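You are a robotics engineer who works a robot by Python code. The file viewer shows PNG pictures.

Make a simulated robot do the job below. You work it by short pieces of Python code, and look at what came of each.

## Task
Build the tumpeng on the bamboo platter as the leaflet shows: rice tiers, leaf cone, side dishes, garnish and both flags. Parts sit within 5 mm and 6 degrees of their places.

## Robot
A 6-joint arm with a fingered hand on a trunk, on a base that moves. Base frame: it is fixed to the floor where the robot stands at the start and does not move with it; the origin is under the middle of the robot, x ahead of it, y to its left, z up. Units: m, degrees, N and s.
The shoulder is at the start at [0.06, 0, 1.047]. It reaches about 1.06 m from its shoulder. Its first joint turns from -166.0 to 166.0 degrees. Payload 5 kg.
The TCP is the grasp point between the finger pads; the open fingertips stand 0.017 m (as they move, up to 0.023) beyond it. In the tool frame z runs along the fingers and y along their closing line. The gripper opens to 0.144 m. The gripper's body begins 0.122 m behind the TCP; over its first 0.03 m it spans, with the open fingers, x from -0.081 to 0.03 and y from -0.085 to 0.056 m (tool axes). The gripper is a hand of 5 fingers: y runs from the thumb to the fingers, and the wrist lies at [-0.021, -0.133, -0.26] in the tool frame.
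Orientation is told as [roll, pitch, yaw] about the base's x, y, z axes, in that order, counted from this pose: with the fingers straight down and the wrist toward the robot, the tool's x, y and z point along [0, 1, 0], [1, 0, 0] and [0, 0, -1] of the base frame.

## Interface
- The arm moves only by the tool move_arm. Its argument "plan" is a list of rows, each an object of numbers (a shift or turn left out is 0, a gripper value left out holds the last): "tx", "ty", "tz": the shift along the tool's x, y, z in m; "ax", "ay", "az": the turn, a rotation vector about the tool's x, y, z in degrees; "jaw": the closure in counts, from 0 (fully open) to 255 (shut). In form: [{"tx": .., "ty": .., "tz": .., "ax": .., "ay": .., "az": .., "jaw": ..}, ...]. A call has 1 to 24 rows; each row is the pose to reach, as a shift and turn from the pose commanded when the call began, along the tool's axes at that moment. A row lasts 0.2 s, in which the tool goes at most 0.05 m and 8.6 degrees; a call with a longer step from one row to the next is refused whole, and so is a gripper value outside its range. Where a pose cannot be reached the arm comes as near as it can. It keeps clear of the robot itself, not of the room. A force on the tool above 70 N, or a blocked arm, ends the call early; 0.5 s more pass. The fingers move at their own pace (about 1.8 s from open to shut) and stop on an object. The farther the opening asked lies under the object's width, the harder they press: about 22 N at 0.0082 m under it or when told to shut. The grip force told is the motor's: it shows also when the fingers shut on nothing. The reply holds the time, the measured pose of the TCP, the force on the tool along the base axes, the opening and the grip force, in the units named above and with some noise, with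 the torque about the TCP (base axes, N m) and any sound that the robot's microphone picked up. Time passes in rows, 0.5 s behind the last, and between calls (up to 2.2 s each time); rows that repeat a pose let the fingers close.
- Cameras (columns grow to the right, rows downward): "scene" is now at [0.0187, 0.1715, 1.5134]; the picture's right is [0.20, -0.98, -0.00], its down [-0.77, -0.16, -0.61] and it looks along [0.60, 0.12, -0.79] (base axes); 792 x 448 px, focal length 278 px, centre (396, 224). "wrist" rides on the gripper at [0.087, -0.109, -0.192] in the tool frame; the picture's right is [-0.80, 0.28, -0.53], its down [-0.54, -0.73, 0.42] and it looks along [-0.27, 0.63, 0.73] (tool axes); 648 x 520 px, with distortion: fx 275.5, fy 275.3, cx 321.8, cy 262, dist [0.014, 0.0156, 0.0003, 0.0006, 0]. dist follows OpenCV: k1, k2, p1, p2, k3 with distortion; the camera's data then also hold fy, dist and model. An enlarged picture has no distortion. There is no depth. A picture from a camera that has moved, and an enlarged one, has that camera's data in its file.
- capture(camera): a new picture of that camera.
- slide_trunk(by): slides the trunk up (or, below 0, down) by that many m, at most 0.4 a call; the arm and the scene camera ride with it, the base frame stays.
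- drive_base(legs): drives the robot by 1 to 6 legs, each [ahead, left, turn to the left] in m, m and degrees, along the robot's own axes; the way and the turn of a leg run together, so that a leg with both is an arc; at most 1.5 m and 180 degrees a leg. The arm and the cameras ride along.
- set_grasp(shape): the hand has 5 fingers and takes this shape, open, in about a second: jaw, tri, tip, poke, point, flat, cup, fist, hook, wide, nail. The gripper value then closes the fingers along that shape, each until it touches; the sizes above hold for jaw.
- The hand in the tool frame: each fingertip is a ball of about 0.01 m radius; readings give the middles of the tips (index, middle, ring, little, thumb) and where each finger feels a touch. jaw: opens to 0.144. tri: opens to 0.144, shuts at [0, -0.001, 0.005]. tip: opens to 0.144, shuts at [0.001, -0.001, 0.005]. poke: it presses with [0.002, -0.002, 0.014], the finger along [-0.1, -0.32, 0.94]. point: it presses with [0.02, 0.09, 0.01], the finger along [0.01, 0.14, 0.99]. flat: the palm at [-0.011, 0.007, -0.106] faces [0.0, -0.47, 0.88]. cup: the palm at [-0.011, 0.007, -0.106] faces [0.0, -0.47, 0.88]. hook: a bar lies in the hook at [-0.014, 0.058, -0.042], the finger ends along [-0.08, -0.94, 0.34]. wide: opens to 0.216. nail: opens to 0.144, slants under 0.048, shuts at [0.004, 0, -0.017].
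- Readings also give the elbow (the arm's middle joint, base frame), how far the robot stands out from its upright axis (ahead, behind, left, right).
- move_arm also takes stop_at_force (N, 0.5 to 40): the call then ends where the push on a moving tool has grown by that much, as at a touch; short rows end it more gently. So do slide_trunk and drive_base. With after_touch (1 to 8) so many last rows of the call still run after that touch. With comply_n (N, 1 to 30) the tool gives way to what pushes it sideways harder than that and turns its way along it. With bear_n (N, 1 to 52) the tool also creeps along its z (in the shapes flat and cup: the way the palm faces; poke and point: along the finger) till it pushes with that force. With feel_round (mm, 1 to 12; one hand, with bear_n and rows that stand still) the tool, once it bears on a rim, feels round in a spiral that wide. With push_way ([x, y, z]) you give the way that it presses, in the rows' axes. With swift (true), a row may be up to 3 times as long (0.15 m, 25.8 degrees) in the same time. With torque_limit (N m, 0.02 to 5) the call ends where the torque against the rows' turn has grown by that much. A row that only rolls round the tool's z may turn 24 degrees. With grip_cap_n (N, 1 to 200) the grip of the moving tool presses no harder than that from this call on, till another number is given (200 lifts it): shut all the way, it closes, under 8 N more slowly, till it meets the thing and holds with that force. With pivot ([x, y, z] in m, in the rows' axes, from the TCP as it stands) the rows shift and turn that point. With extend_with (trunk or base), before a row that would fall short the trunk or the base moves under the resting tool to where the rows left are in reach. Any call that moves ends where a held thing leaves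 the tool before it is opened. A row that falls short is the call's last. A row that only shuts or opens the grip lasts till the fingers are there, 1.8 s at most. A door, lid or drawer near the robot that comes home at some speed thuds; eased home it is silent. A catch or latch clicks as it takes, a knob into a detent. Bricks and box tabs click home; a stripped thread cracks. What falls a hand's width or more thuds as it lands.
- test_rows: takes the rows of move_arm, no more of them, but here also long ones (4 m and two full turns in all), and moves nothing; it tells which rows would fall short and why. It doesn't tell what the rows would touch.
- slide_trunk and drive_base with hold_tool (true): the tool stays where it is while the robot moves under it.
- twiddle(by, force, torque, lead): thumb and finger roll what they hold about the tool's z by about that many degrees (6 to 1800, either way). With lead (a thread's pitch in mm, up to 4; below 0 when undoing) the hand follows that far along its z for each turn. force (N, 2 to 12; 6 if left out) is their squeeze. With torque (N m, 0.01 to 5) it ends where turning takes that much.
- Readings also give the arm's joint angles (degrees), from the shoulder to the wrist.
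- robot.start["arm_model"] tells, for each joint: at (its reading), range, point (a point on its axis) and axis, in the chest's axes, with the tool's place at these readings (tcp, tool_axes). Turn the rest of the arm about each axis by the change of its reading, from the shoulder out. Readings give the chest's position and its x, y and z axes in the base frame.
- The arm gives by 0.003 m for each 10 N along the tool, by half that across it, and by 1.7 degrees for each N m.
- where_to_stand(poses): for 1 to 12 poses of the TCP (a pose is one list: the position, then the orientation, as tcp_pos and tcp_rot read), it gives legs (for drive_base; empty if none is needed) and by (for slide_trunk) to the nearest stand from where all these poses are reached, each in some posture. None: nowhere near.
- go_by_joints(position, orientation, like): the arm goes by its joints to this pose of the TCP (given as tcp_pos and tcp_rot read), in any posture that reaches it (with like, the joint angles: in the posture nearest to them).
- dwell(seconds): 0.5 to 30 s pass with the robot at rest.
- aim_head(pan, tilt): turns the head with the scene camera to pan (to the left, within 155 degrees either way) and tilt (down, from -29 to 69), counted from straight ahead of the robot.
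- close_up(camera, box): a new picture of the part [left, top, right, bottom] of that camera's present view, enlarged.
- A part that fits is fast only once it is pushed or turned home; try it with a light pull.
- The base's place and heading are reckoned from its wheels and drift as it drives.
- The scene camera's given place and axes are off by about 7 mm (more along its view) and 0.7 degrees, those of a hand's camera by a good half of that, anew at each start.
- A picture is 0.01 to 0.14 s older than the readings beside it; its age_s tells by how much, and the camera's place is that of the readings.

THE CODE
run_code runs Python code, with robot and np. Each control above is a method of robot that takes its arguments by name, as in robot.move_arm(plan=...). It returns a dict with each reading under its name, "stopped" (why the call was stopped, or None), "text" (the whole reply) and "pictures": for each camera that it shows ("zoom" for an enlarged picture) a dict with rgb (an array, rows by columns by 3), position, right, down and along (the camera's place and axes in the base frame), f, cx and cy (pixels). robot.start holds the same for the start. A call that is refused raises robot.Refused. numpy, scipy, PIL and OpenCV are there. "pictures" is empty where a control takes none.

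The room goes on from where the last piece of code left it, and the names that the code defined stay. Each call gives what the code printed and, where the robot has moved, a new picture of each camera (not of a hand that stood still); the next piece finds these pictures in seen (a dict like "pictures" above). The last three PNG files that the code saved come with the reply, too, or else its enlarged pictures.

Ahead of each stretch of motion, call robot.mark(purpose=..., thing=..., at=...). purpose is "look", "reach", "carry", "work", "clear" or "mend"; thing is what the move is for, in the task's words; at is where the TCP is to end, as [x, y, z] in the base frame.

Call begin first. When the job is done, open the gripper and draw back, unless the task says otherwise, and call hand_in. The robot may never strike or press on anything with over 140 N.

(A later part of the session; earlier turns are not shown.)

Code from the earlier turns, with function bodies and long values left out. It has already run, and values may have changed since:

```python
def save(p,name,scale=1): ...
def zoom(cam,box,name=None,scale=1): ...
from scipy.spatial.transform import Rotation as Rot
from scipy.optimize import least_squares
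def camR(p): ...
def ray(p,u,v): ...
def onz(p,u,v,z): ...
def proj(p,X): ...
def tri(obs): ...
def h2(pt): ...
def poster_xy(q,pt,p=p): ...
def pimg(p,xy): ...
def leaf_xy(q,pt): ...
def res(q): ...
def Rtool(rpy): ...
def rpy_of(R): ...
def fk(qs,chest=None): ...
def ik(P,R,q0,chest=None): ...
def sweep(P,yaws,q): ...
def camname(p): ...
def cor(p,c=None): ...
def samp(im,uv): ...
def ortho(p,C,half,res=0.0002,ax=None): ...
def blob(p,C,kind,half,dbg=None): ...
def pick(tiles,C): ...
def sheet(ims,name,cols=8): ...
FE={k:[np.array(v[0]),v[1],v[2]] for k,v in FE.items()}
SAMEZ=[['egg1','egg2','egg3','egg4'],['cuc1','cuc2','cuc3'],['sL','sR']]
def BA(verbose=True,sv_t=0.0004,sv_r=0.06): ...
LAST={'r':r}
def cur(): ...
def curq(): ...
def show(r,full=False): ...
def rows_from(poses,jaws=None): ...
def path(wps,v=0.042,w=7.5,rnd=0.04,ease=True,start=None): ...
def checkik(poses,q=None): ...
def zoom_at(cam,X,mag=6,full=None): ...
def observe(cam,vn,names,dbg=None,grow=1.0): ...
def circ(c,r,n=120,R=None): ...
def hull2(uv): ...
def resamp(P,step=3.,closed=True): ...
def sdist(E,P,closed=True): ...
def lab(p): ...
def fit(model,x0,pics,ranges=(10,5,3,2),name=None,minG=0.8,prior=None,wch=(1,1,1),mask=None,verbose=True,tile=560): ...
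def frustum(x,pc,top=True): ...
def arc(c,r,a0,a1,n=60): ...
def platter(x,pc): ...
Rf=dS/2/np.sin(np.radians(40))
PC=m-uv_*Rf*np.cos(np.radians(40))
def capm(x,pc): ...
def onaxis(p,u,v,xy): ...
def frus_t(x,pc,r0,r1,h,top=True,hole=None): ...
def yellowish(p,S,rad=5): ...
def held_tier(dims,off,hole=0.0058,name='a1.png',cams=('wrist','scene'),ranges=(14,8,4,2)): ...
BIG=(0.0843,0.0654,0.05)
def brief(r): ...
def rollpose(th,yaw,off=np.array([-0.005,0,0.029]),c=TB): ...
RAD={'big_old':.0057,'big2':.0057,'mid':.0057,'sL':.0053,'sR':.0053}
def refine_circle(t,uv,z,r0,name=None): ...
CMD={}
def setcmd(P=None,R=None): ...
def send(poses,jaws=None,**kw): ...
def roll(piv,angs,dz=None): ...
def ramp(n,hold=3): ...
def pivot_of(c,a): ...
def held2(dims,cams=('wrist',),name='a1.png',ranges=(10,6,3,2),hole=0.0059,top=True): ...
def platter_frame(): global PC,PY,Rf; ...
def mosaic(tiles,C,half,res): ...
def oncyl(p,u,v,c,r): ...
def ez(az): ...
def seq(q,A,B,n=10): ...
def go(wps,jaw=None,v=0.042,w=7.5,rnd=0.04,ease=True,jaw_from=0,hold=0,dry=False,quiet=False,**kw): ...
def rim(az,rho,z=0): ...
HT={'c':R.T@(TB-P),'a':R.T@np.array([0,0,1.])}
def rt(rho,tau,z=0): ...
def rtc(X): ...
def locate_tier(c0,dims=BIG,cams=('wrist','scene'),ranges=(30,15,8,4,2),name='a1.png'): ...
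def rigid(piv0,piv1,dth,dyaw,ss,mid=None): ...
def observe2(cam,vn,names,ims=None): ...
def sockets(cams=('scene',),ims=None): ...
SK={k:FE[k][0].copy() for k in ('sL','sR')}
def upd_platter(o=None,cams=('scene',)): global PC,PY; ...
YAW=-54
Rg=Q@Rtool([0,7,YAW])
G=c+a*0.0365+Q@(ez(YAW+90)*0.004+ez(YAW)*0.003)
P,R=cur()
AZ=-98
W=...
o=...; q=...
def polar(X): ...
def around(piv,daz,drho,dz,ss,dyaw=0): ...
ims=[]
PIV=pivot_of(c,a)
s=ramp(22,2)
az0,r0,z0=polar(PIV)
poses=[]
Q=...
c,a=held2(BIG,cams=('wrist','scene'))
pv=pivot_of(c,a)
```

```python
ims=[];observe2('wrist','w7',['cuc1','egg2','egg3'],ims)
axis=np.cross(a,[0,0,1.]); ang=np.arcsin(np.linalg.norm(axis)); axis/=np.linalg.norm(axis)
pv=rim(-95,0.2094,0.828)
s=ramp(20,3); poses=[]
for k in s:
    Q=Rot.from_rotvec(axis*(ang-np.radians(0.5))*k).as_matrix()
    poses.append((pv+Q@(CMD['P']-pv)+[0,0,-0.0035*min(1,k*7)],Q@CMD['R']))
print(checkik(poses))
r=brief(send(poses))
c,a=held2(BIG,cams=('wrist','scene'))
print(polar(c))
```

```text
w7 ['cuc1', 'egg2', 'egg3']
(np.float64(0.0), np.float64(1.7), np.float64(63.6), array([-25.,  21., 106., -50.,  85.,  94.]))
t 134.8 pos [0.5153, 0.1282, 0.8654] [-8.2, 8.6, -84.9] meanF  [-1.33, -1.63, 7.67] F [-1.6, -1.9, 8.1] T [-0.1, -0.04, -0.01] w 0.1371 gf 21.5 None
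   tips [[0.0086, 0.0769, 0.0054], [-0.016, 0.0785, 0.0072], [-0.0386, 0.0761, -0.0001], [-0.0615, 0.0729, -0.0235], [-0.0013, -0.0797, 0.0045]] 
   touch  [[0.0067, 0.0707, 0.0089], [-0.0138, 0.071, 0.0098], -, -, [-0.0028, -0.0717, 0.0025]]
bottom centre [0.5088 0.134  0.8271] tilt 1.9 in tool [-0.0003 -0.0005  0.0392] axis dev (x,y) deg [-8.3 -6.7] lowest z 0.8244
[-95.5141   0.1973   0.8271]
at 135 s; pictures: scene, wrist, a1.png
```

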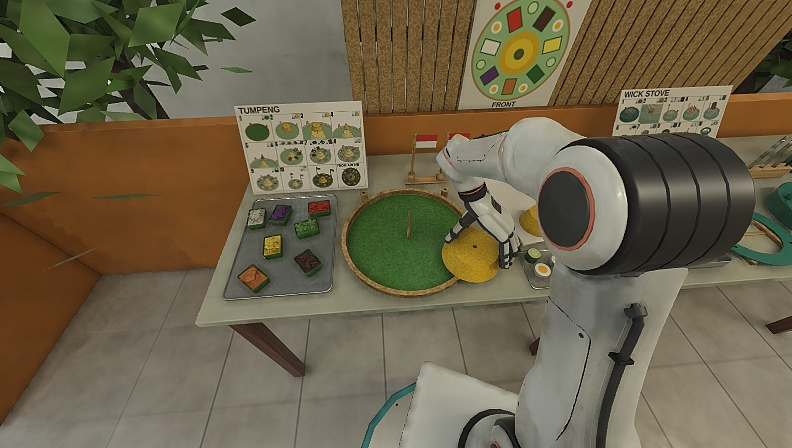

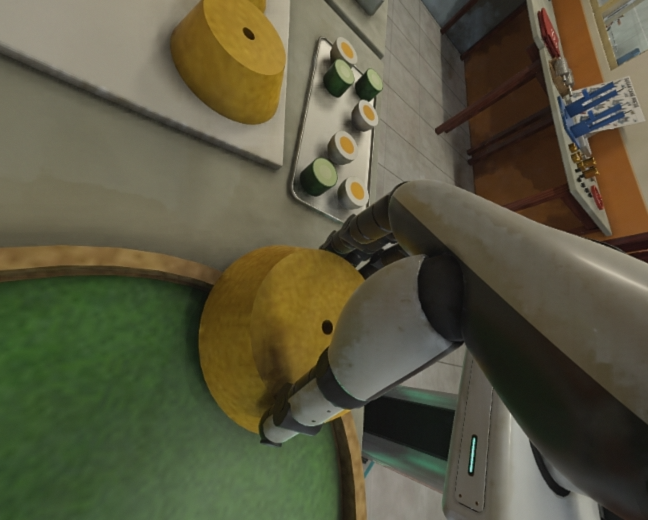

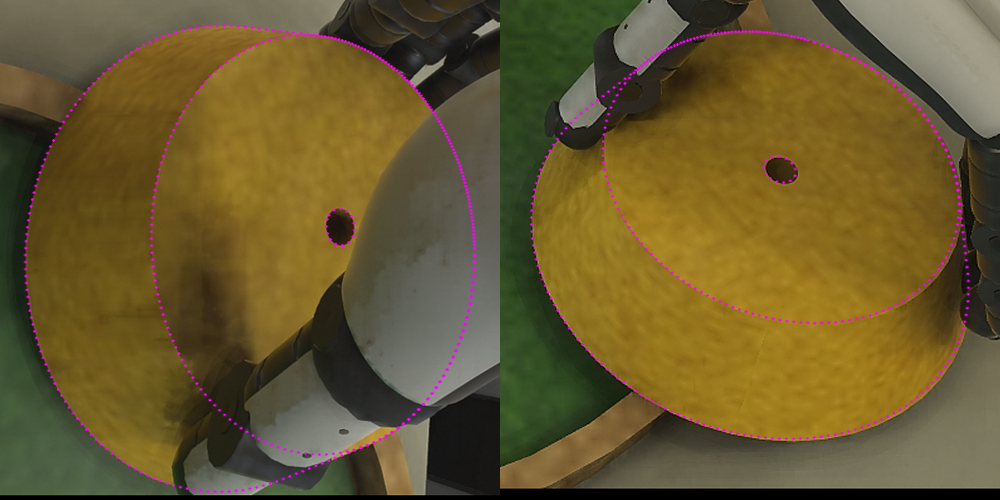

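```python
ims=[];observe2('wrist','w8',['cuc1','egg2','egg3','egg1','cuc3'],ims)
robot.mark(purpose='clear',thing='big rice tier',at=(cur()[0]+[0,0,0.055]).round(3).tolist())
r=brief(send([(CMD['P']+[0,0,0.001],CMD['R']),(CMD['P']+[0,0,0.002],CMD['R']),(CMD['P']+[0,0,0.002],CMD['R'])],[None,None,50]))
c,a=held2(BIG,cams=('wrist','scene')); print(polar(c))
TB=c.copy(); HD=-104; f_=ez(HD); l_=ez(HD+90)
def hp(d,z,lat=0.004): return np.r_[TB[:2],0]+f_*d+l_*lat+[0,0,z]
if np.degrees(np.arccos(a[2]))<3:
    robot.mark(purpose='reach',thing='big rice tier',at=hp(0.02,0.855).round(3).tolist())
    P,R=cur()
    go([(P+[0,0,0.06],[-5,12,-88]),(hp(0.09,0.925),[0,42,-100]),(hp(0.10,0.878),[0,62,HD])],jaw=152,jaw_from=4,v=0.025,w=6,rnd=0.03)
    print(LAST['r']['fingertips'])
    P,R=cur()
    ps=zoom_at('scene',P+R@[0,0.02,-0.02],5); save(ps,'a2.png',2)
    pz=zoom('wrist',[270,150,470,310.5]); save(np.clip((pz['rgb']/255.)**0.6*300,0,255).astype('u1'),'a3.png',2)
```

```text
w8 ['cuc1', 'egg2', 'egg3', 'egg1', 'cuc3']
t 136.9 pos [0.5157, 0.1286, 0.8663] [-8.3, 8.8, -84.7] meanF None F [-1.2, 0.3, 0.4] T [0.0, -0.02, 0.03] w 0.1733 gf 0.1 None
   tips [[0.0083, 0.0958, -0.0037], [-0.0156, 0.0968, -0.0045], [-0.0391, 0.0981, -0.0094], [-0.0616, 0.0941, -0.0368], [-0.0002, -0.0984, -0.0066]] 
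   touch None
bottom centre [0.5089 0.1339 0.8269] tilt 0.2 in tool [-0.0005  0.0002  0.0404] axis dev (x,y) deg [-8.2 -9. ] lowest z 0.8266
[-95.5037   0.1974   0.8269]
t 140.1 pos [0.4873, 0.0365, 0.8775] rot [0.2, 62.2, -104.0] F [0.6, 0.3, -0.2] T [0.01, -0.05, 0.0] w 0.0871 gf 0.1 q [18.4, 6.5, 0.0, 131.0, 18.4, 58.0, 46.3] stop None
   > joints allow a turn about the tool's z of: [200.0, -40.0]
[[0.0083, 0.0528, 0.0051], [-0.0165, 0.0535, 0.0062], [-0.0389, 0.0549, -0.0004], [-0.0599, 0.0572, -0.0183], [-0.0001, -0.0549, 0.0042]]
at 140 s; pictures: scene, wrist, a1.png, a2.png, a3.png
```

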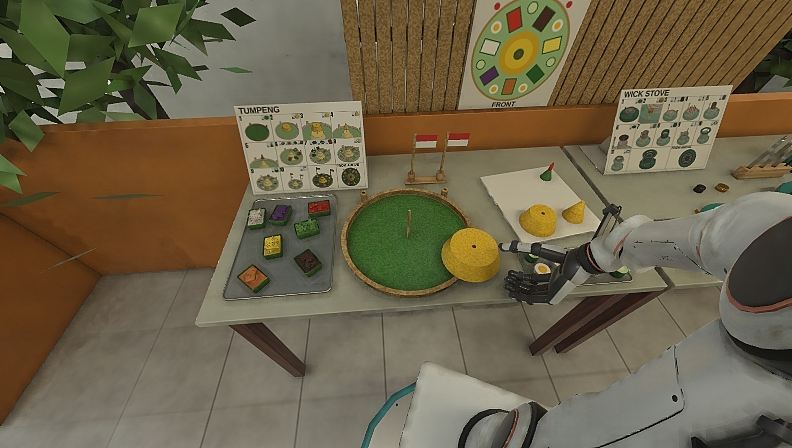

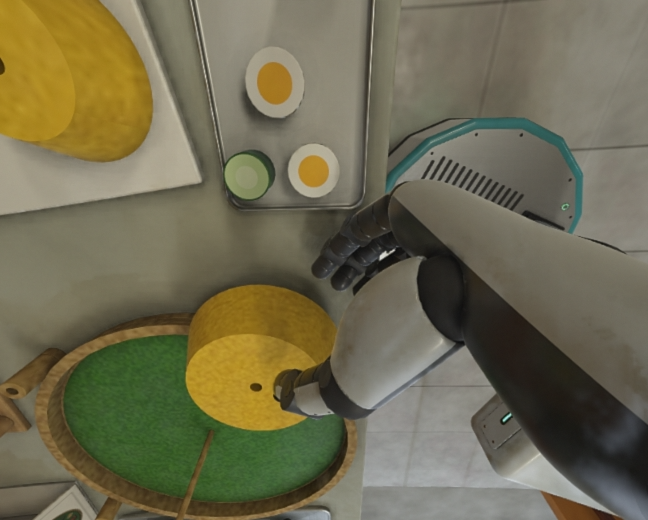

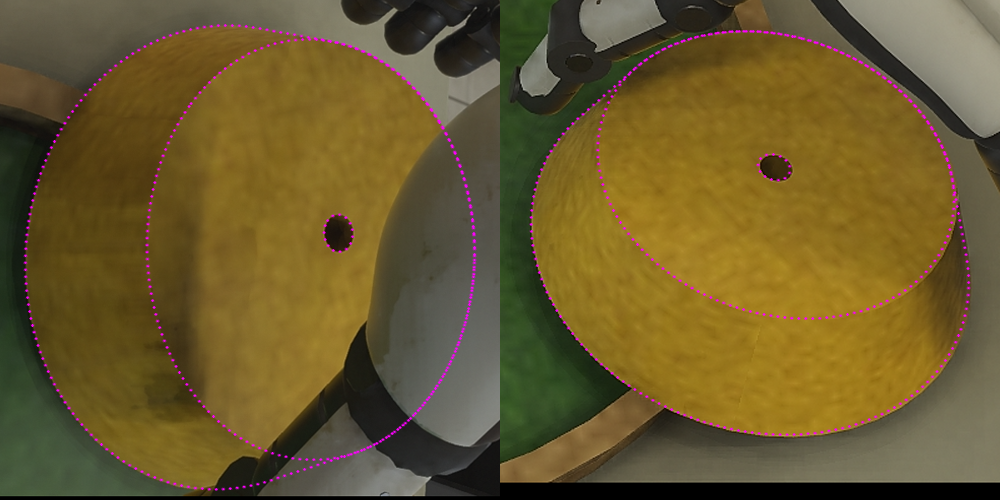

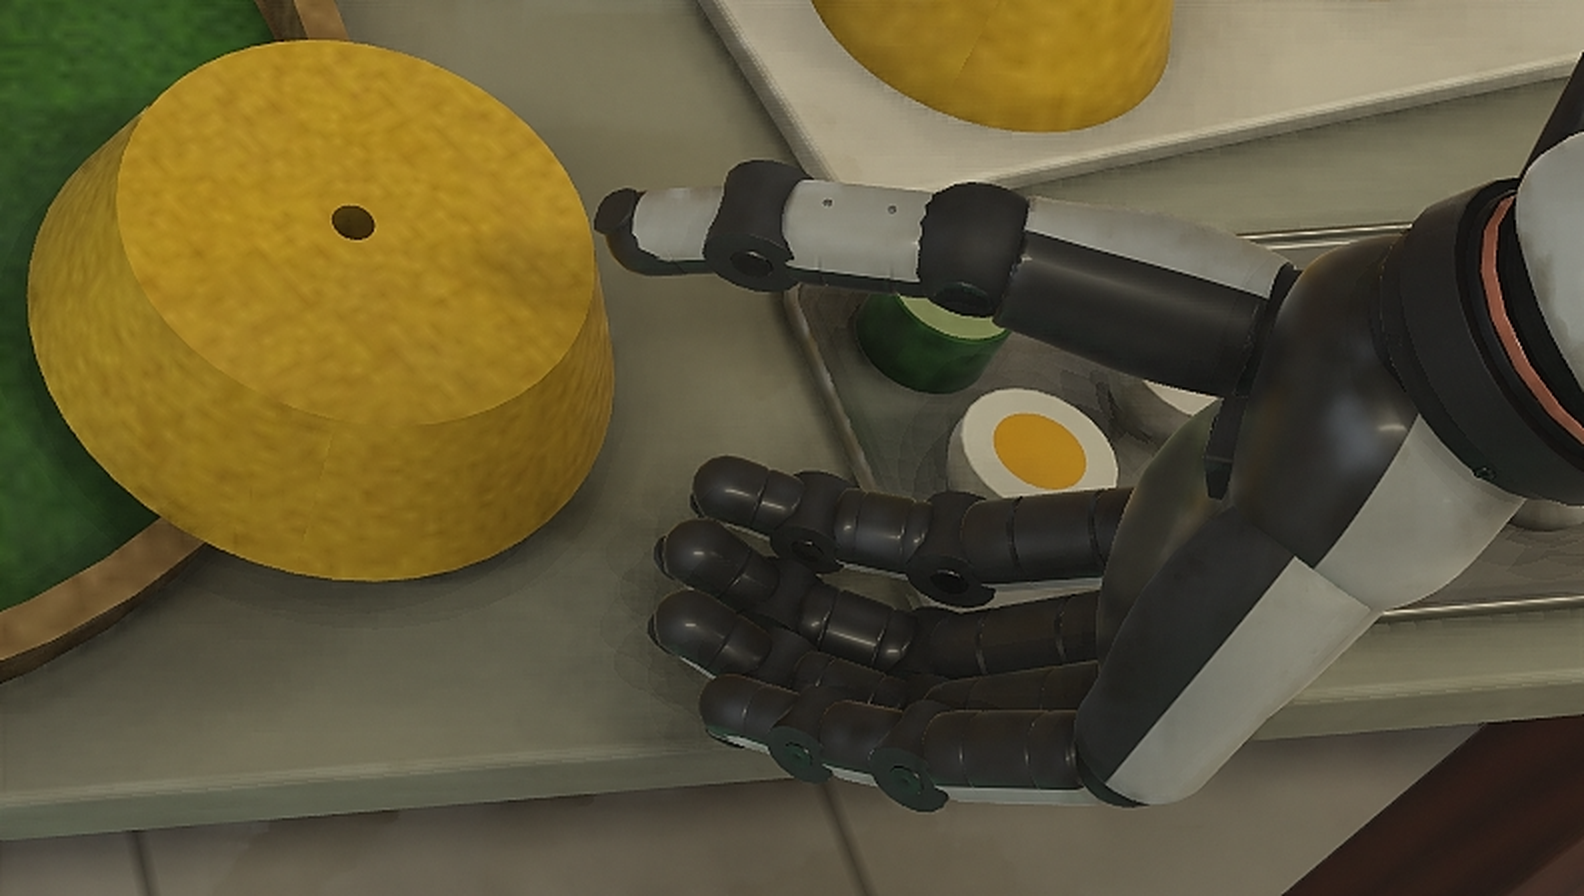

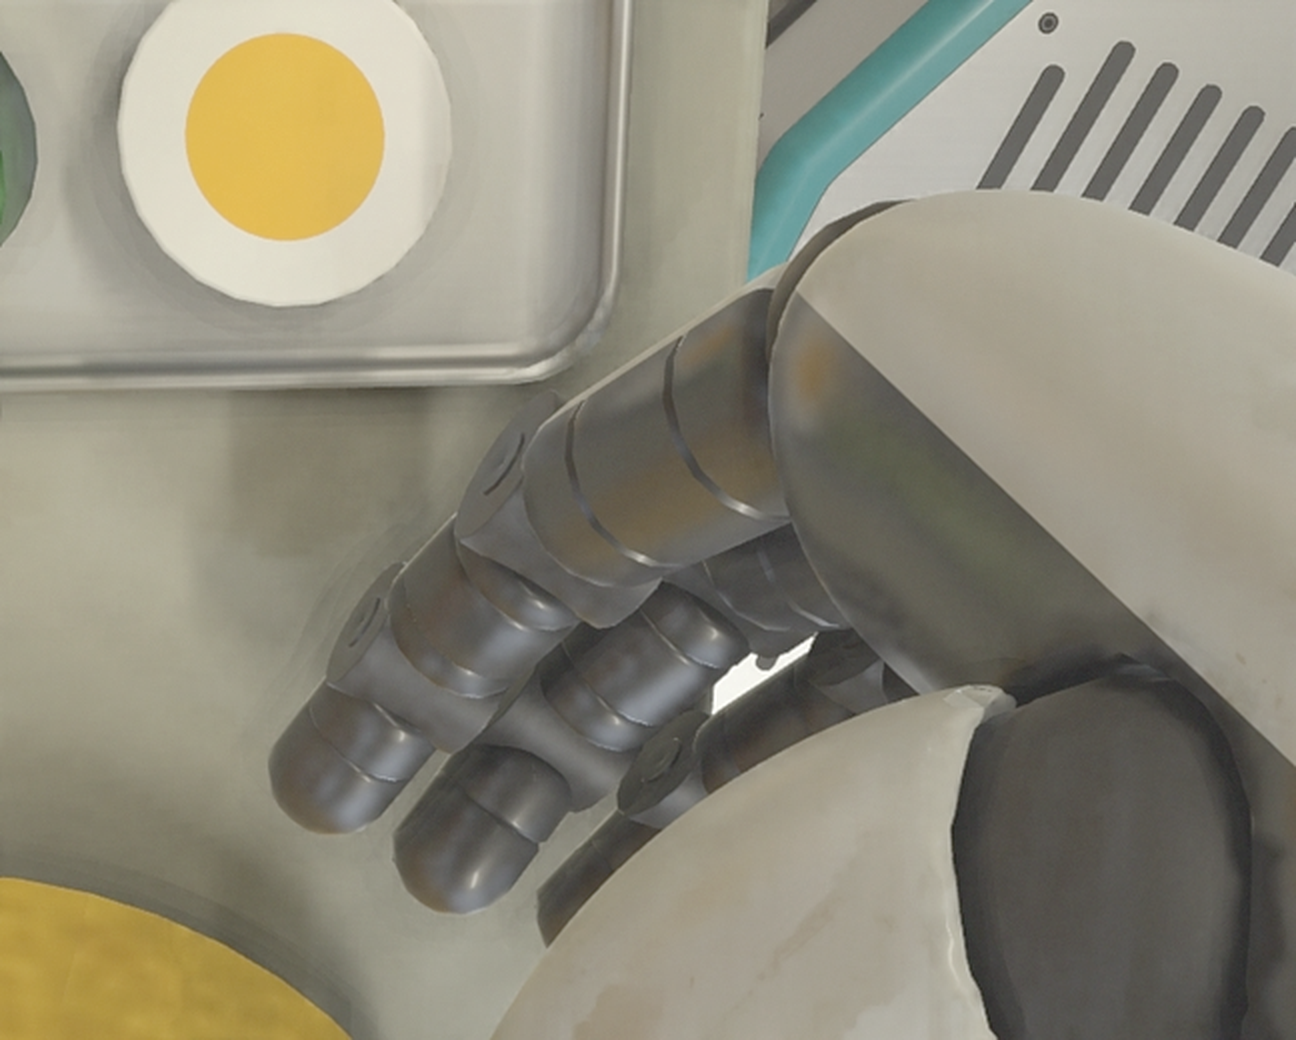

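```python
ims=[];observe2('wrist','w9',['cuc1','egg2','egg1'],ims)
# the platter has shifted a little: new names
FE['sL2']=[SK['sL'].copy(),'dark',.012];FE['sR2']=[SK['sR'].copy(),'dark',.012];RAD.update(sL2=.0053,sR2=.0053);SAMEZ[2]+=['sL2','sR2']
FE['big3']=[TB+[0,0,0.05],'dark',.012]
observe2('wrist','w9',['sR2','big3'],ims); observe2('scene','s9',['sL2','sR2','big3','egg1'],ims)
BA(); sheet(ims,'a1.png',9)
P,R=cur()
def joint(us,uw,xc=0.0085):
    def f(x):
        A=P+R@[x[3]-x[2],x[0],x[1]];B=P+R@[x[3]+x[2],x[0],x[1]]
        return np.r_[proj(cor(ps),A)[0]-np.array(us)/2,proj(cor(pz),B)[0]-np.array(uw)/2,(x[3]-xc)/0.002]
    s=least_squares(f,[0.05,-0.03,0.01,xc],x_scale=0.001); return s.x,s.fun.round(1)
print('DIP',joint((807,550),(365,622)));print('PIP',joint((947,579),(506,462)))
def onx(p,u,v,x):
    o,d=ray(cor(p),u/2,v/2); o=R.T@(o-P); d=R.T@d; return o+d*(x-o[0])/d[0]
print('tips',onx(ps,730,490,0.0083),onx(ps,700,553,-0.0165),onx(ps,692,622,-0.039),onx(ps,735,703,-0.06))
print('little DIP/PIP',onx(ps,795,755,-0.071),onx(ps,905,778,-0.072))
print('middle DIP/PIP',onx(ps,790,590,-0.016),onx(ps,935,645,-0.016),'thumb IP',onx(ps,752,262,-0.012))
print('wrist tips',onx(pz,335,770,0.0083),onx(pz,460,850,-0.0165),'mid DIP',onx(pz,570,740,-0.0165),'mid PIP',onx(pz,760,590,-0.0165),'ring DIP',onx(pz,662,762,-0.029))
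pk=zoom_at('wrist',np.r_[PC[:2],0.88],3); save(pk,'a2.png',2); pk2=zoom_at('scene',np.r_[PC[:2],0.88],6); save(pk2,'a3.png',2)
```

```text
w9 ['cuc1', 'egg2', 'egg1']
w9 ['sR2', 'big3']
s9 ['sL2', 'sR2', 'big3', 'egg1']
cost 21.118994136884712 rms mm 0.050255239363538914
scene [-2.68  4.9  -5.42  0.03 -0.06  0.22] [0.91 0.75 0.97 0.05 0.06 0.06]
wrist [ 3.59  0.53  1.1  -0.21  0.3   0.05] [0.62 0.35 0.59 0.05 0.06 0.05]
  s0 [-0.03 -0.15 -0.03  0.01 -0.01  0.  ]
  s1 [-0.07  0.17  0.3  -0.02 -0.    0.01]
  s2 [ 0.02 -0.04 -0.1   0.    0.    0.  ]
  s3 [ 0.04 -0.   -0.03  0.   -0.    0.  ]
  s5 [-0.01  0.02 -0.14 -0.    0.   -0.  ]
  s9 [ 0.03  0.03 -0.01  0.    0.01 -0.01]
  w0 [-0.26  0.27  0.17 -0.07  0.03 -0.01]
  w1 [ 0.32 -0.15 -0.24  0.02  0.03 -0.01]
  w2 [-0.12 -0.2   0.04  0.02 -0.01  0.  ]
  w3 [ 0.04 -0.3   0.44  0.06 -0.01  0.01]
  w4 [ 0.13  0.59 -0.46 -0.12  0.05  0.03]
  w5 [-0.32  0.24  0.33  0.03 -0.1  -0.04]
  w6 [-0.22 -0.23  0.02  0.03 -0.04 -0.03]
  w7 [ 0.21 -0.05 -0.08  0.01  0.03  0.02]
  w8 [-0.1  -0.14 -0.08  0.03 -0.01  0.  ]
  w9 [ 0.38 -0.02 -0.14  0.01  0.04  0.04]
big2 [0.8782 0.0192 0.8623] [0.6 0.4 0.8]
big3 [0.5095 0.1338 0.8781] [0.5 0.5 0.7]
big_old [0.8771 0.0192 0.8624] [0.5 0.4 0.8]
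cuc1 [ 0.581  -0.0408  0.8326] [0.4 0.4 0.7]
cuc2 [ 0.6492 -0.2121  0.8326] [0.5 0.4 0.7]
cuc3 [ 0.6113 -0.2736  0.8326] [0.6 0.5 0.7]
egg1 [ 0.533  -0.066   0.8306] [0.4 0.4 0.7]
egg2 [ 0.5809 -0.11    0.8306] [0.5 0.4 0.7]
egg3 [ 0.5856 -0.2026  0.8307] [0.5 0.4 0.7]
egg4 [ 0.6691 -0.2568  0.8307] [0.6 0.5 0.7]
mid [ 0.7325 -0.0612  0.8624] [0.5 0.4 0.7]
sL [0.6284 0.5274 0.8501] [0.7 0.6 0.8]
sL2 [0.6295 0.5293 0.8501] [0.9 0.8 0.8]
sR [0.7414 0.2669 0.8501] [0.5 0.4 0.7]
sR2 [0.7409 0.268  0.8501] [0.6 0.5 0.8]
skt [0.529  0.3299 0.9354] [13.1  3.7 14.7]
DIP (array([ 0.0583, -0.0183,  0.0121,  0.0108]), array([0. , 0.2, 0. , 0.1, 1.1]))
PIP (array([ 0.0613, -0.0534,  0.0125,  0.0134]), array([0.2, 0.5, 0. , 0.3, 2.4]))
tips [0.0083 0.0509 0.0045] [-0.0165  0.0496  0.0041] [-0.039   0.0507 -0.0013] [-0.06    0.0524 -0.0194]
little DIP/PIP [-0.071   0.0525 -0.0381] [-0.072   0.0488 -0.0655]
middle DIP/PIP [-0.016   0.0579 -0.0185] [-0.016   0.0679 -0.0541] thumb IP [-0.012  -0.0641 -0.0278]
wrist tips [0.0083 0.0565 0.0102] [-0.0165  0.0581  0.0113] mid DIP [-0.0165  0.068  -0.0129] mid PIP [-0.0165  0.0739 -0.052 ] ring DIP [-0.029   0.0691 -0.0193]
at 140 s; pictures: a1.png, a2.png, a3.png
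```

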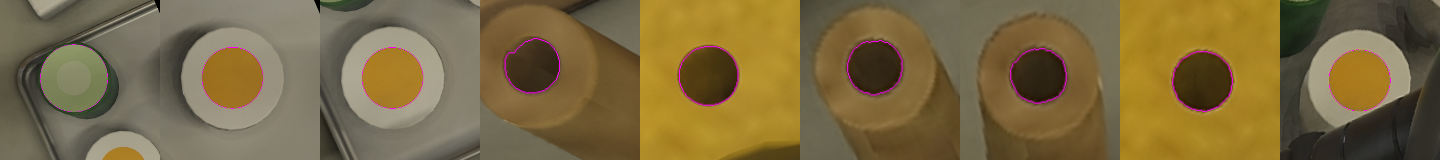

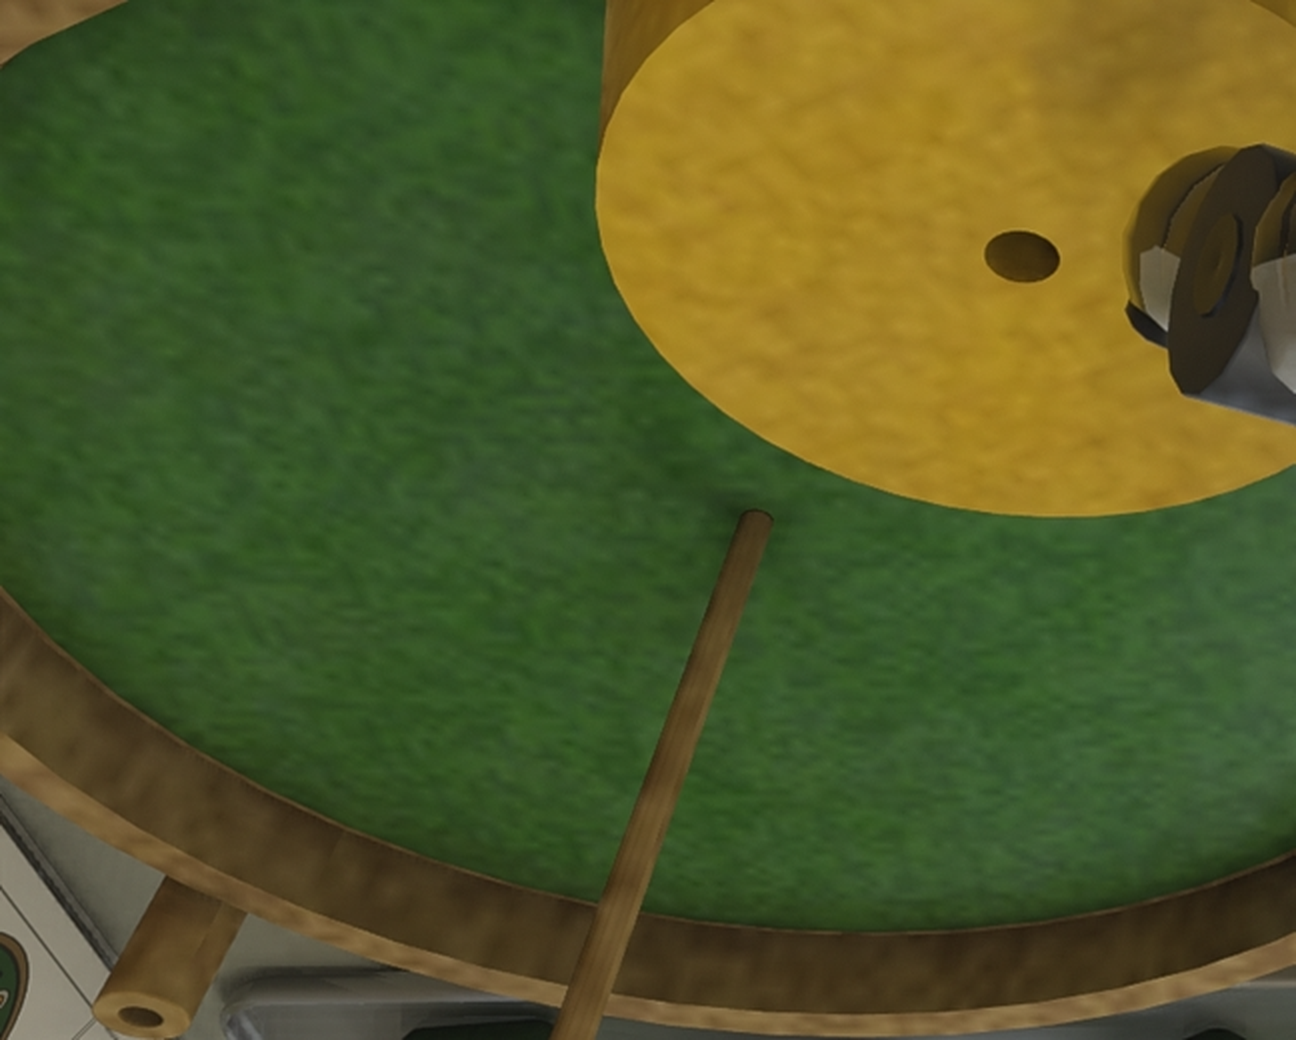

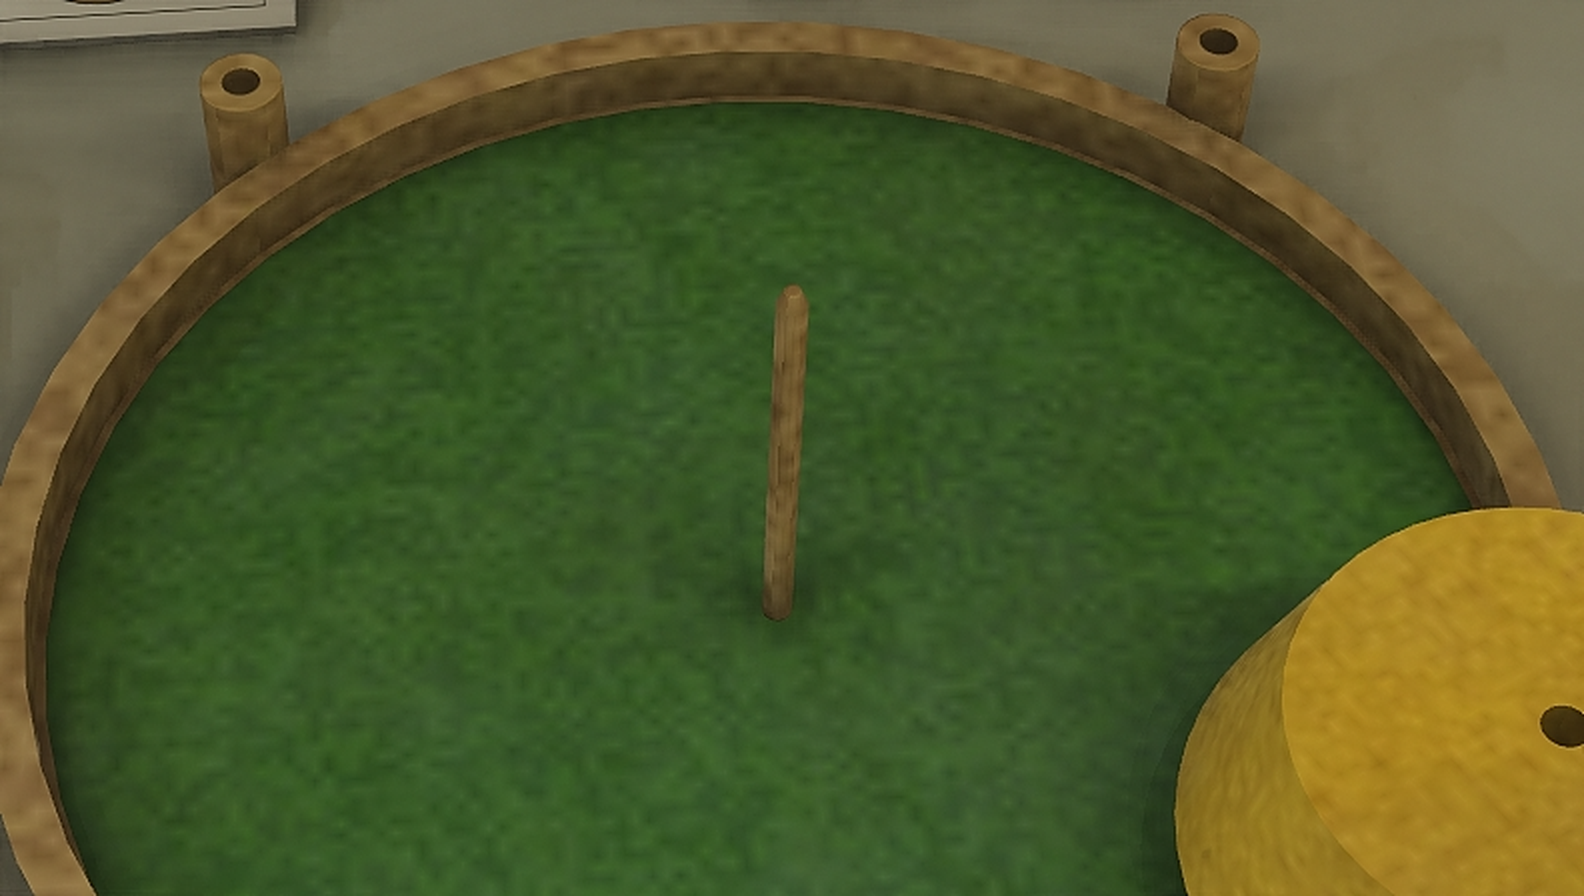

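```python
SK={'sL':FE['sL2'][0].copy(),'sR':FE['sR2'][0].copy()}; Rf=0.2208
upd_platter()
print('skewer base',tri([(cor(pk),757/2,518/2),(cor(pk2),777.5/2,611/2)]))
TB=FE['big3'][0]-[0,0,0.05]; print(TB,polar(TB))
r=go([(hp(0.092,0.861),[0,69,HD]),(hp(0.060,0.8595),[0,70,HD])],jaw=179,v=0.008,w=2.5,rnd=0.01,hold=2,quiet=True,stop_at_force=6)
brief(r)
P,R=cur()
ps=zoom_at('scene',P+R@[0,0.02,-0.0],6); save(ps,'a2.png',1.5)
HT['c']=R.T@(TB-P); HT['a']=R.T@np.array([0,0,1.]); c,a=held2(BIG,cams=('wrist','scene')); print(polar(c))
```

```text
platter [0.5296 0.3324 0.8501] 23.09 Rf now 0.2208 [('sL', 'scene'), ('sR', 'scene')]
skewer base (array([0.5299, 0.3326, 0.8099]), [0.4, 0.4])
[0.5095 0.1338 0.8281] [-95.7985   0.1997   0.8281]
t 141.7 pos [0.491, 0.0449, 0.8627] [0.0, 68.3, -103.9] meanF None F [-0.4, -0.2, 4.5] T [-0.21, 0.17, -0.02] w 0.0627 gf 0.0 stopped in row 5: the force on the tool changed by as much as was asked; the commanded pose now lies on the row's line, as far along as the tool got
   tips [[0.0085, 0.0424, 0.0059], [-0.0152, 0.0403, 0.005], [-0.039, 0.0428, 0.0001], [-0.0597, 0.0463, -0.0183], [0.0003, -0.0432, 0.004]] 
   touch  [-, [-0.0157, 0.0849, -0.0438], -, -, -]
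bottom centre [0.5089 0.133  0.8277] tilt 0.2 in tool [-0.0038 -0.0008  0.0964] axis dev (x,y) deg [  0.2 -68.2] lowest z 0.8274
[-95.9509   0.2004   0.8277]
at 142 s; pictures: scene, wrist, a2.png, a1.png
```

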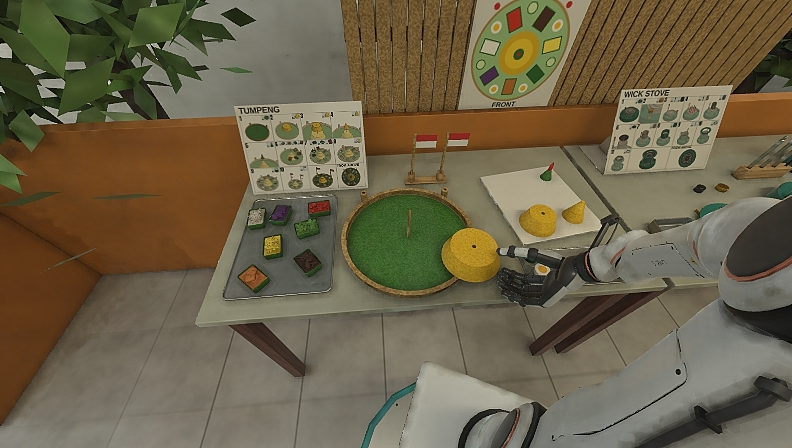

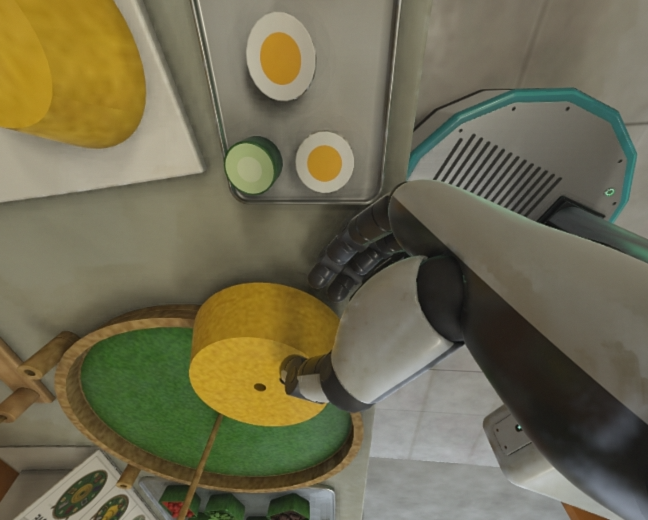

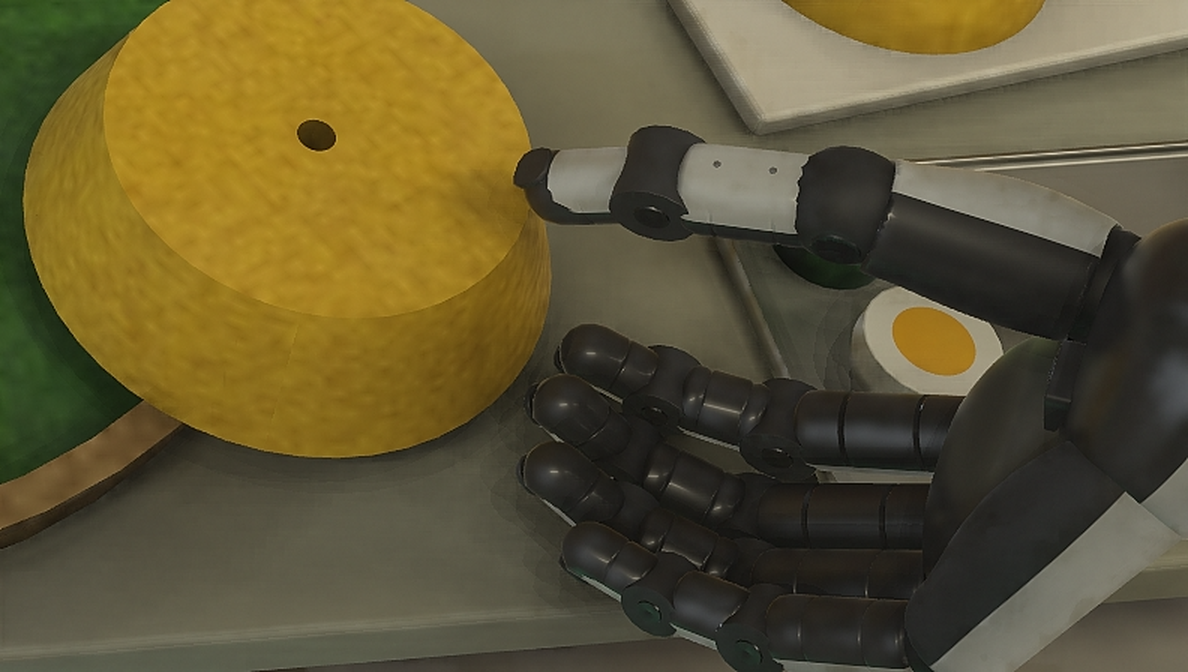

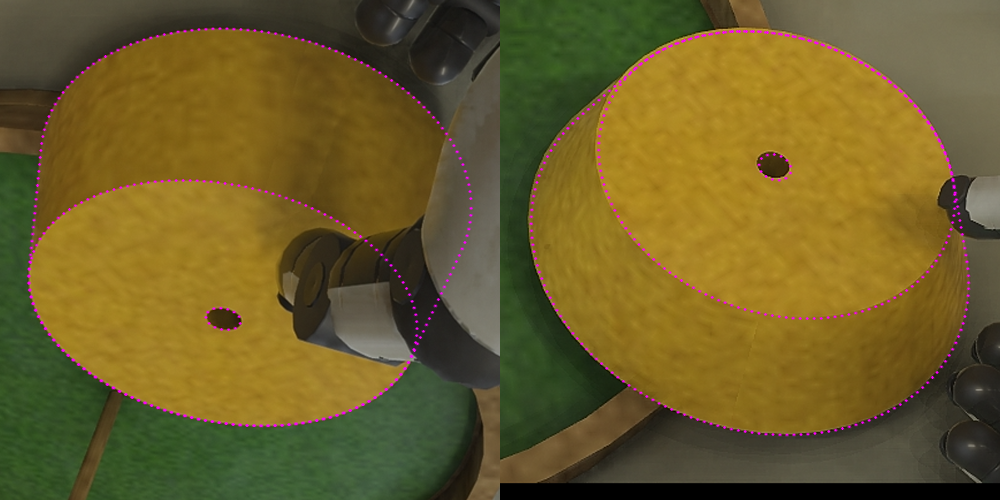

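```python
r=go([(hp(0.088,0.8625),[0,63.5,HD]),(hp(0.078,0.8577),[0,62,HD]),(hp(0.052,0.8577),[0,62,HD])],jaw=169,v=0.006,w=2.5,rnd=0.006,quiet=True,stop_at_force=7)
brief(r)
if not r['stopped']:
    r=go([(hp(0.054,0.868),[0,69,HD]),(hp(0.052,0.8735),[0,73,HD])],v=0.003,w=1.5,rnd=0.004,hold=2,quiet=True,stop_at_force=8)
    brief(r)
P,R=cur()
ps=zoom_at('scene',P+R@[0,0.02,-0.0],6); save(ps,'a2.png',1.5)
Q=Rot.from_rotvec(-l_*np.radians(5)).as_matrix(); pv=TB-f_*0.02
HT['c']=R.T@(pv+Q@(TB-pv)-P); HT['a']=R.T@Q[:,2]; c,a=held2(BIG,cams=('wrist','scene'),ranges=(20,10,5,2)); print(polar(c))
```

```text
t 143.6 pos [0.494, 0.0497, 0.8647] [-1.0, 63.8, -105.4] meanF None F [-1.5, 3.1, 11.8] T [-0.17, 0.35, -0.11] w 0.0724 gf 0.1 stopped in row 4: the force on the tool changed by as much as was asked; the commanded pose now lies on the row's line, as far along as the tool got
   tips [[0.008, 0.0457, 0.0065], [-0.0151, 0.0457, 0.0061], [-0.0384, 0.0465, -0.0001], [-0.0608, 0.0503, -0.0183], [0.0005, -0.0478, 0.0044]] 
   touch  [-, [-0.0153, 0.0738, -0.0052], -, -, -]
bottom centre [0.5106 0.1327 0.8267] tilt 0.4 in tool [-0.0044 -0.0032  0.0927] axis dev (x,y) deg [ -0.3 -63.4] lowest z 0.8261
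[-95.438    0.2006   0.8267]
at 144 s; pictures: scene, wrist, a2.png, a1.png
```

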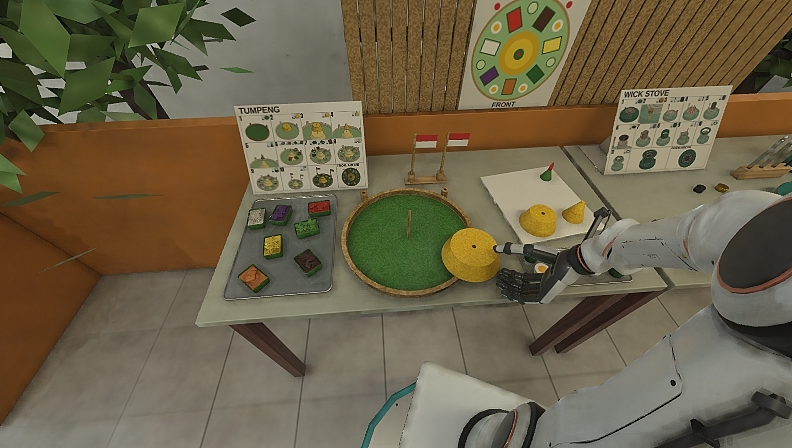

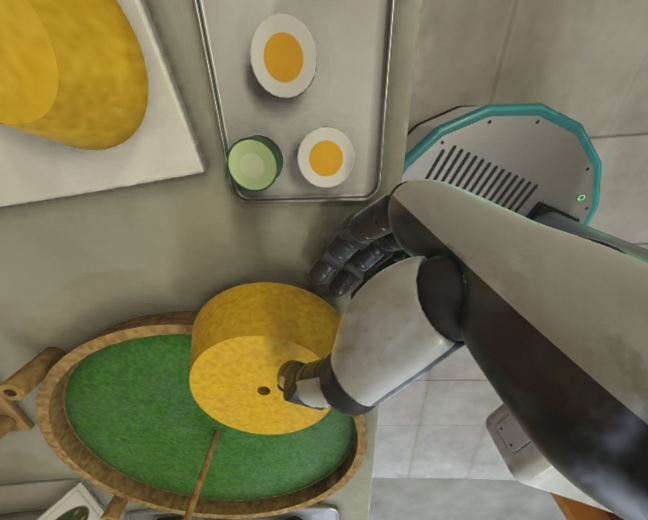

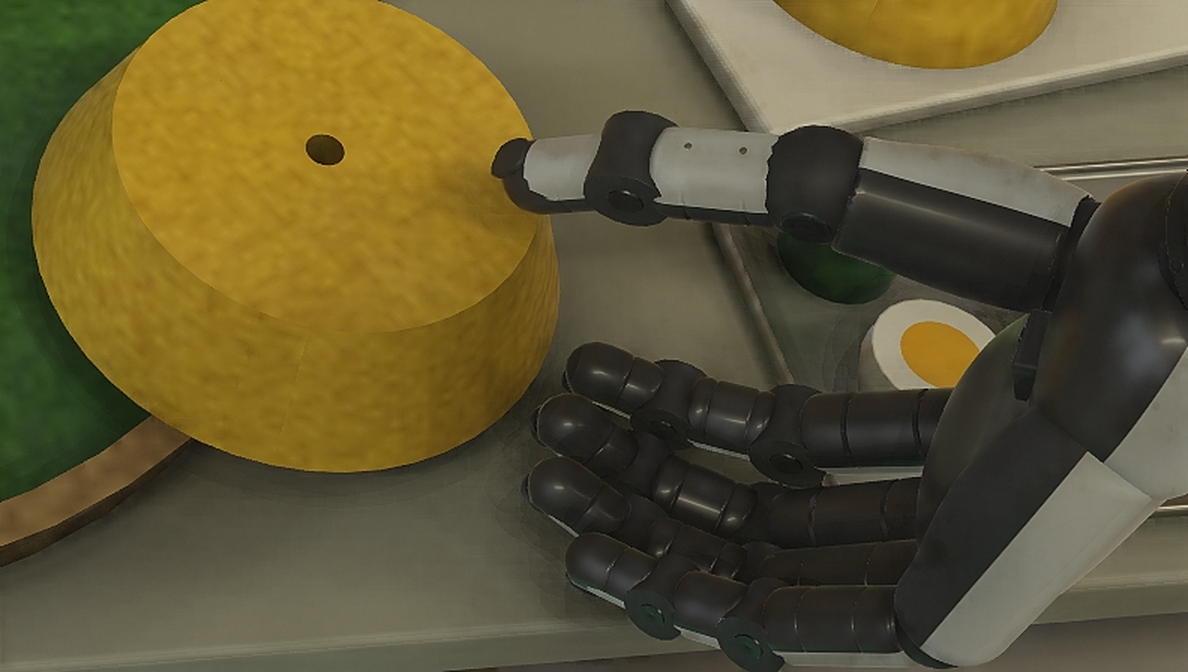

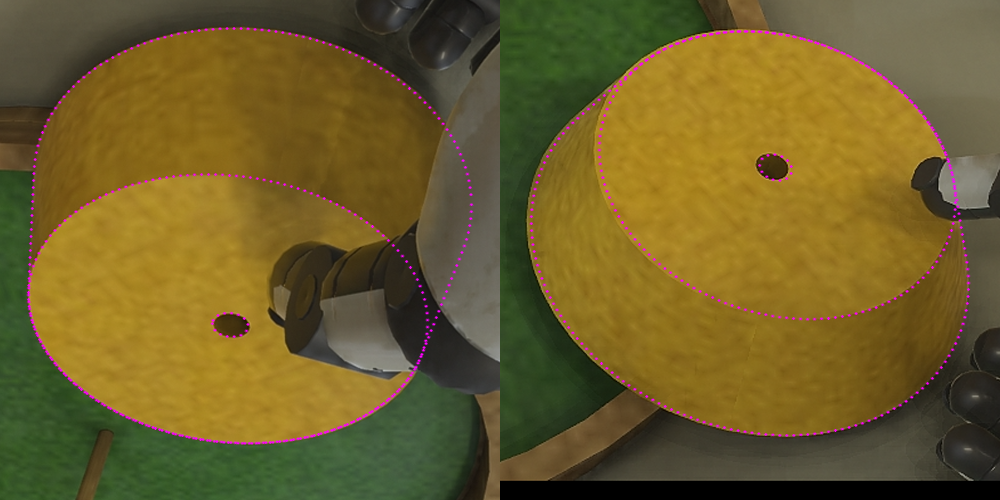

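```python
setcmd(cur()[0],Rtool([0,63.5,HD]))
r=go([(hp(0.080,0.869),[0,59,HD]),(hp(0.072,0.8655),[0,57,HD]),(hp(0.047,0.8648),[0,57,HD])],jaw=152,jaw_from=1,v=0.005,w=2.5,rnd=0.005,hold=1,quiet=True,stop_at_force=7)
brief(r)
P,R=cur()
print([ (P+R@np.array(t)-TB).round(4)@np.c_[f_,l_,[0,0,1]] for t in r['fingertips']])
ps=zoom_at('scene',P+R@[0,0.02,-0.0],6); save(ps,'a2.png',1.5)
HT['c']=R.T@(TB-P); HT['a']=R.T@np.array([0,0,1.]); c,a=held2(BIG,cams=('wrist','scene')); print(polar(c))
```

```text
t 145.2 pos [0.4951, 0.0609, 0.8669] [-0.3, 56.2, -104.4] meanF None F [0.0, -0.9, 7.4] T [-0.37, 0.19, 0.01] w 0.0909 gf 0.1 stopped in row 6: the force on the tool changed by as much as was asked; the commanded pose now lies on the row's line, as far along as the tool got
   tips [[0.0079, 0.053, 0.0059], [-0.0167, 0.0615, 0.0064], [-0.0385, 0.0541, 0.0001], [-0.0599, 0.0573, -0.0178], [0.0004, -0.0553, 0.0036]] 
   touch  [-, [-0.0161, 0.0852, -0.0066], -, -, -]
[array([ 0.0988,  0.0113, -0.0086]), array([ 0.1031, -0.0133, -0.0158]), array([ 0.1041, -0.0351, -0.0061]), array([ 0.1207, -0.0565,  0.0012]), array([0.0405, 0.0043, 0.0827])]
bottom centre [0.5091 0.1319 0.8276] tilt 0.2 in tool [-0.0037 -0.0075  0.0819] axis dev (x,y) deg [ -0.  -56.1] lowest z 0.8273
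[-95.8526   0.2016   0.8276]
at 145 s; pictures: scene, wrist, a2.png, a1.png
```

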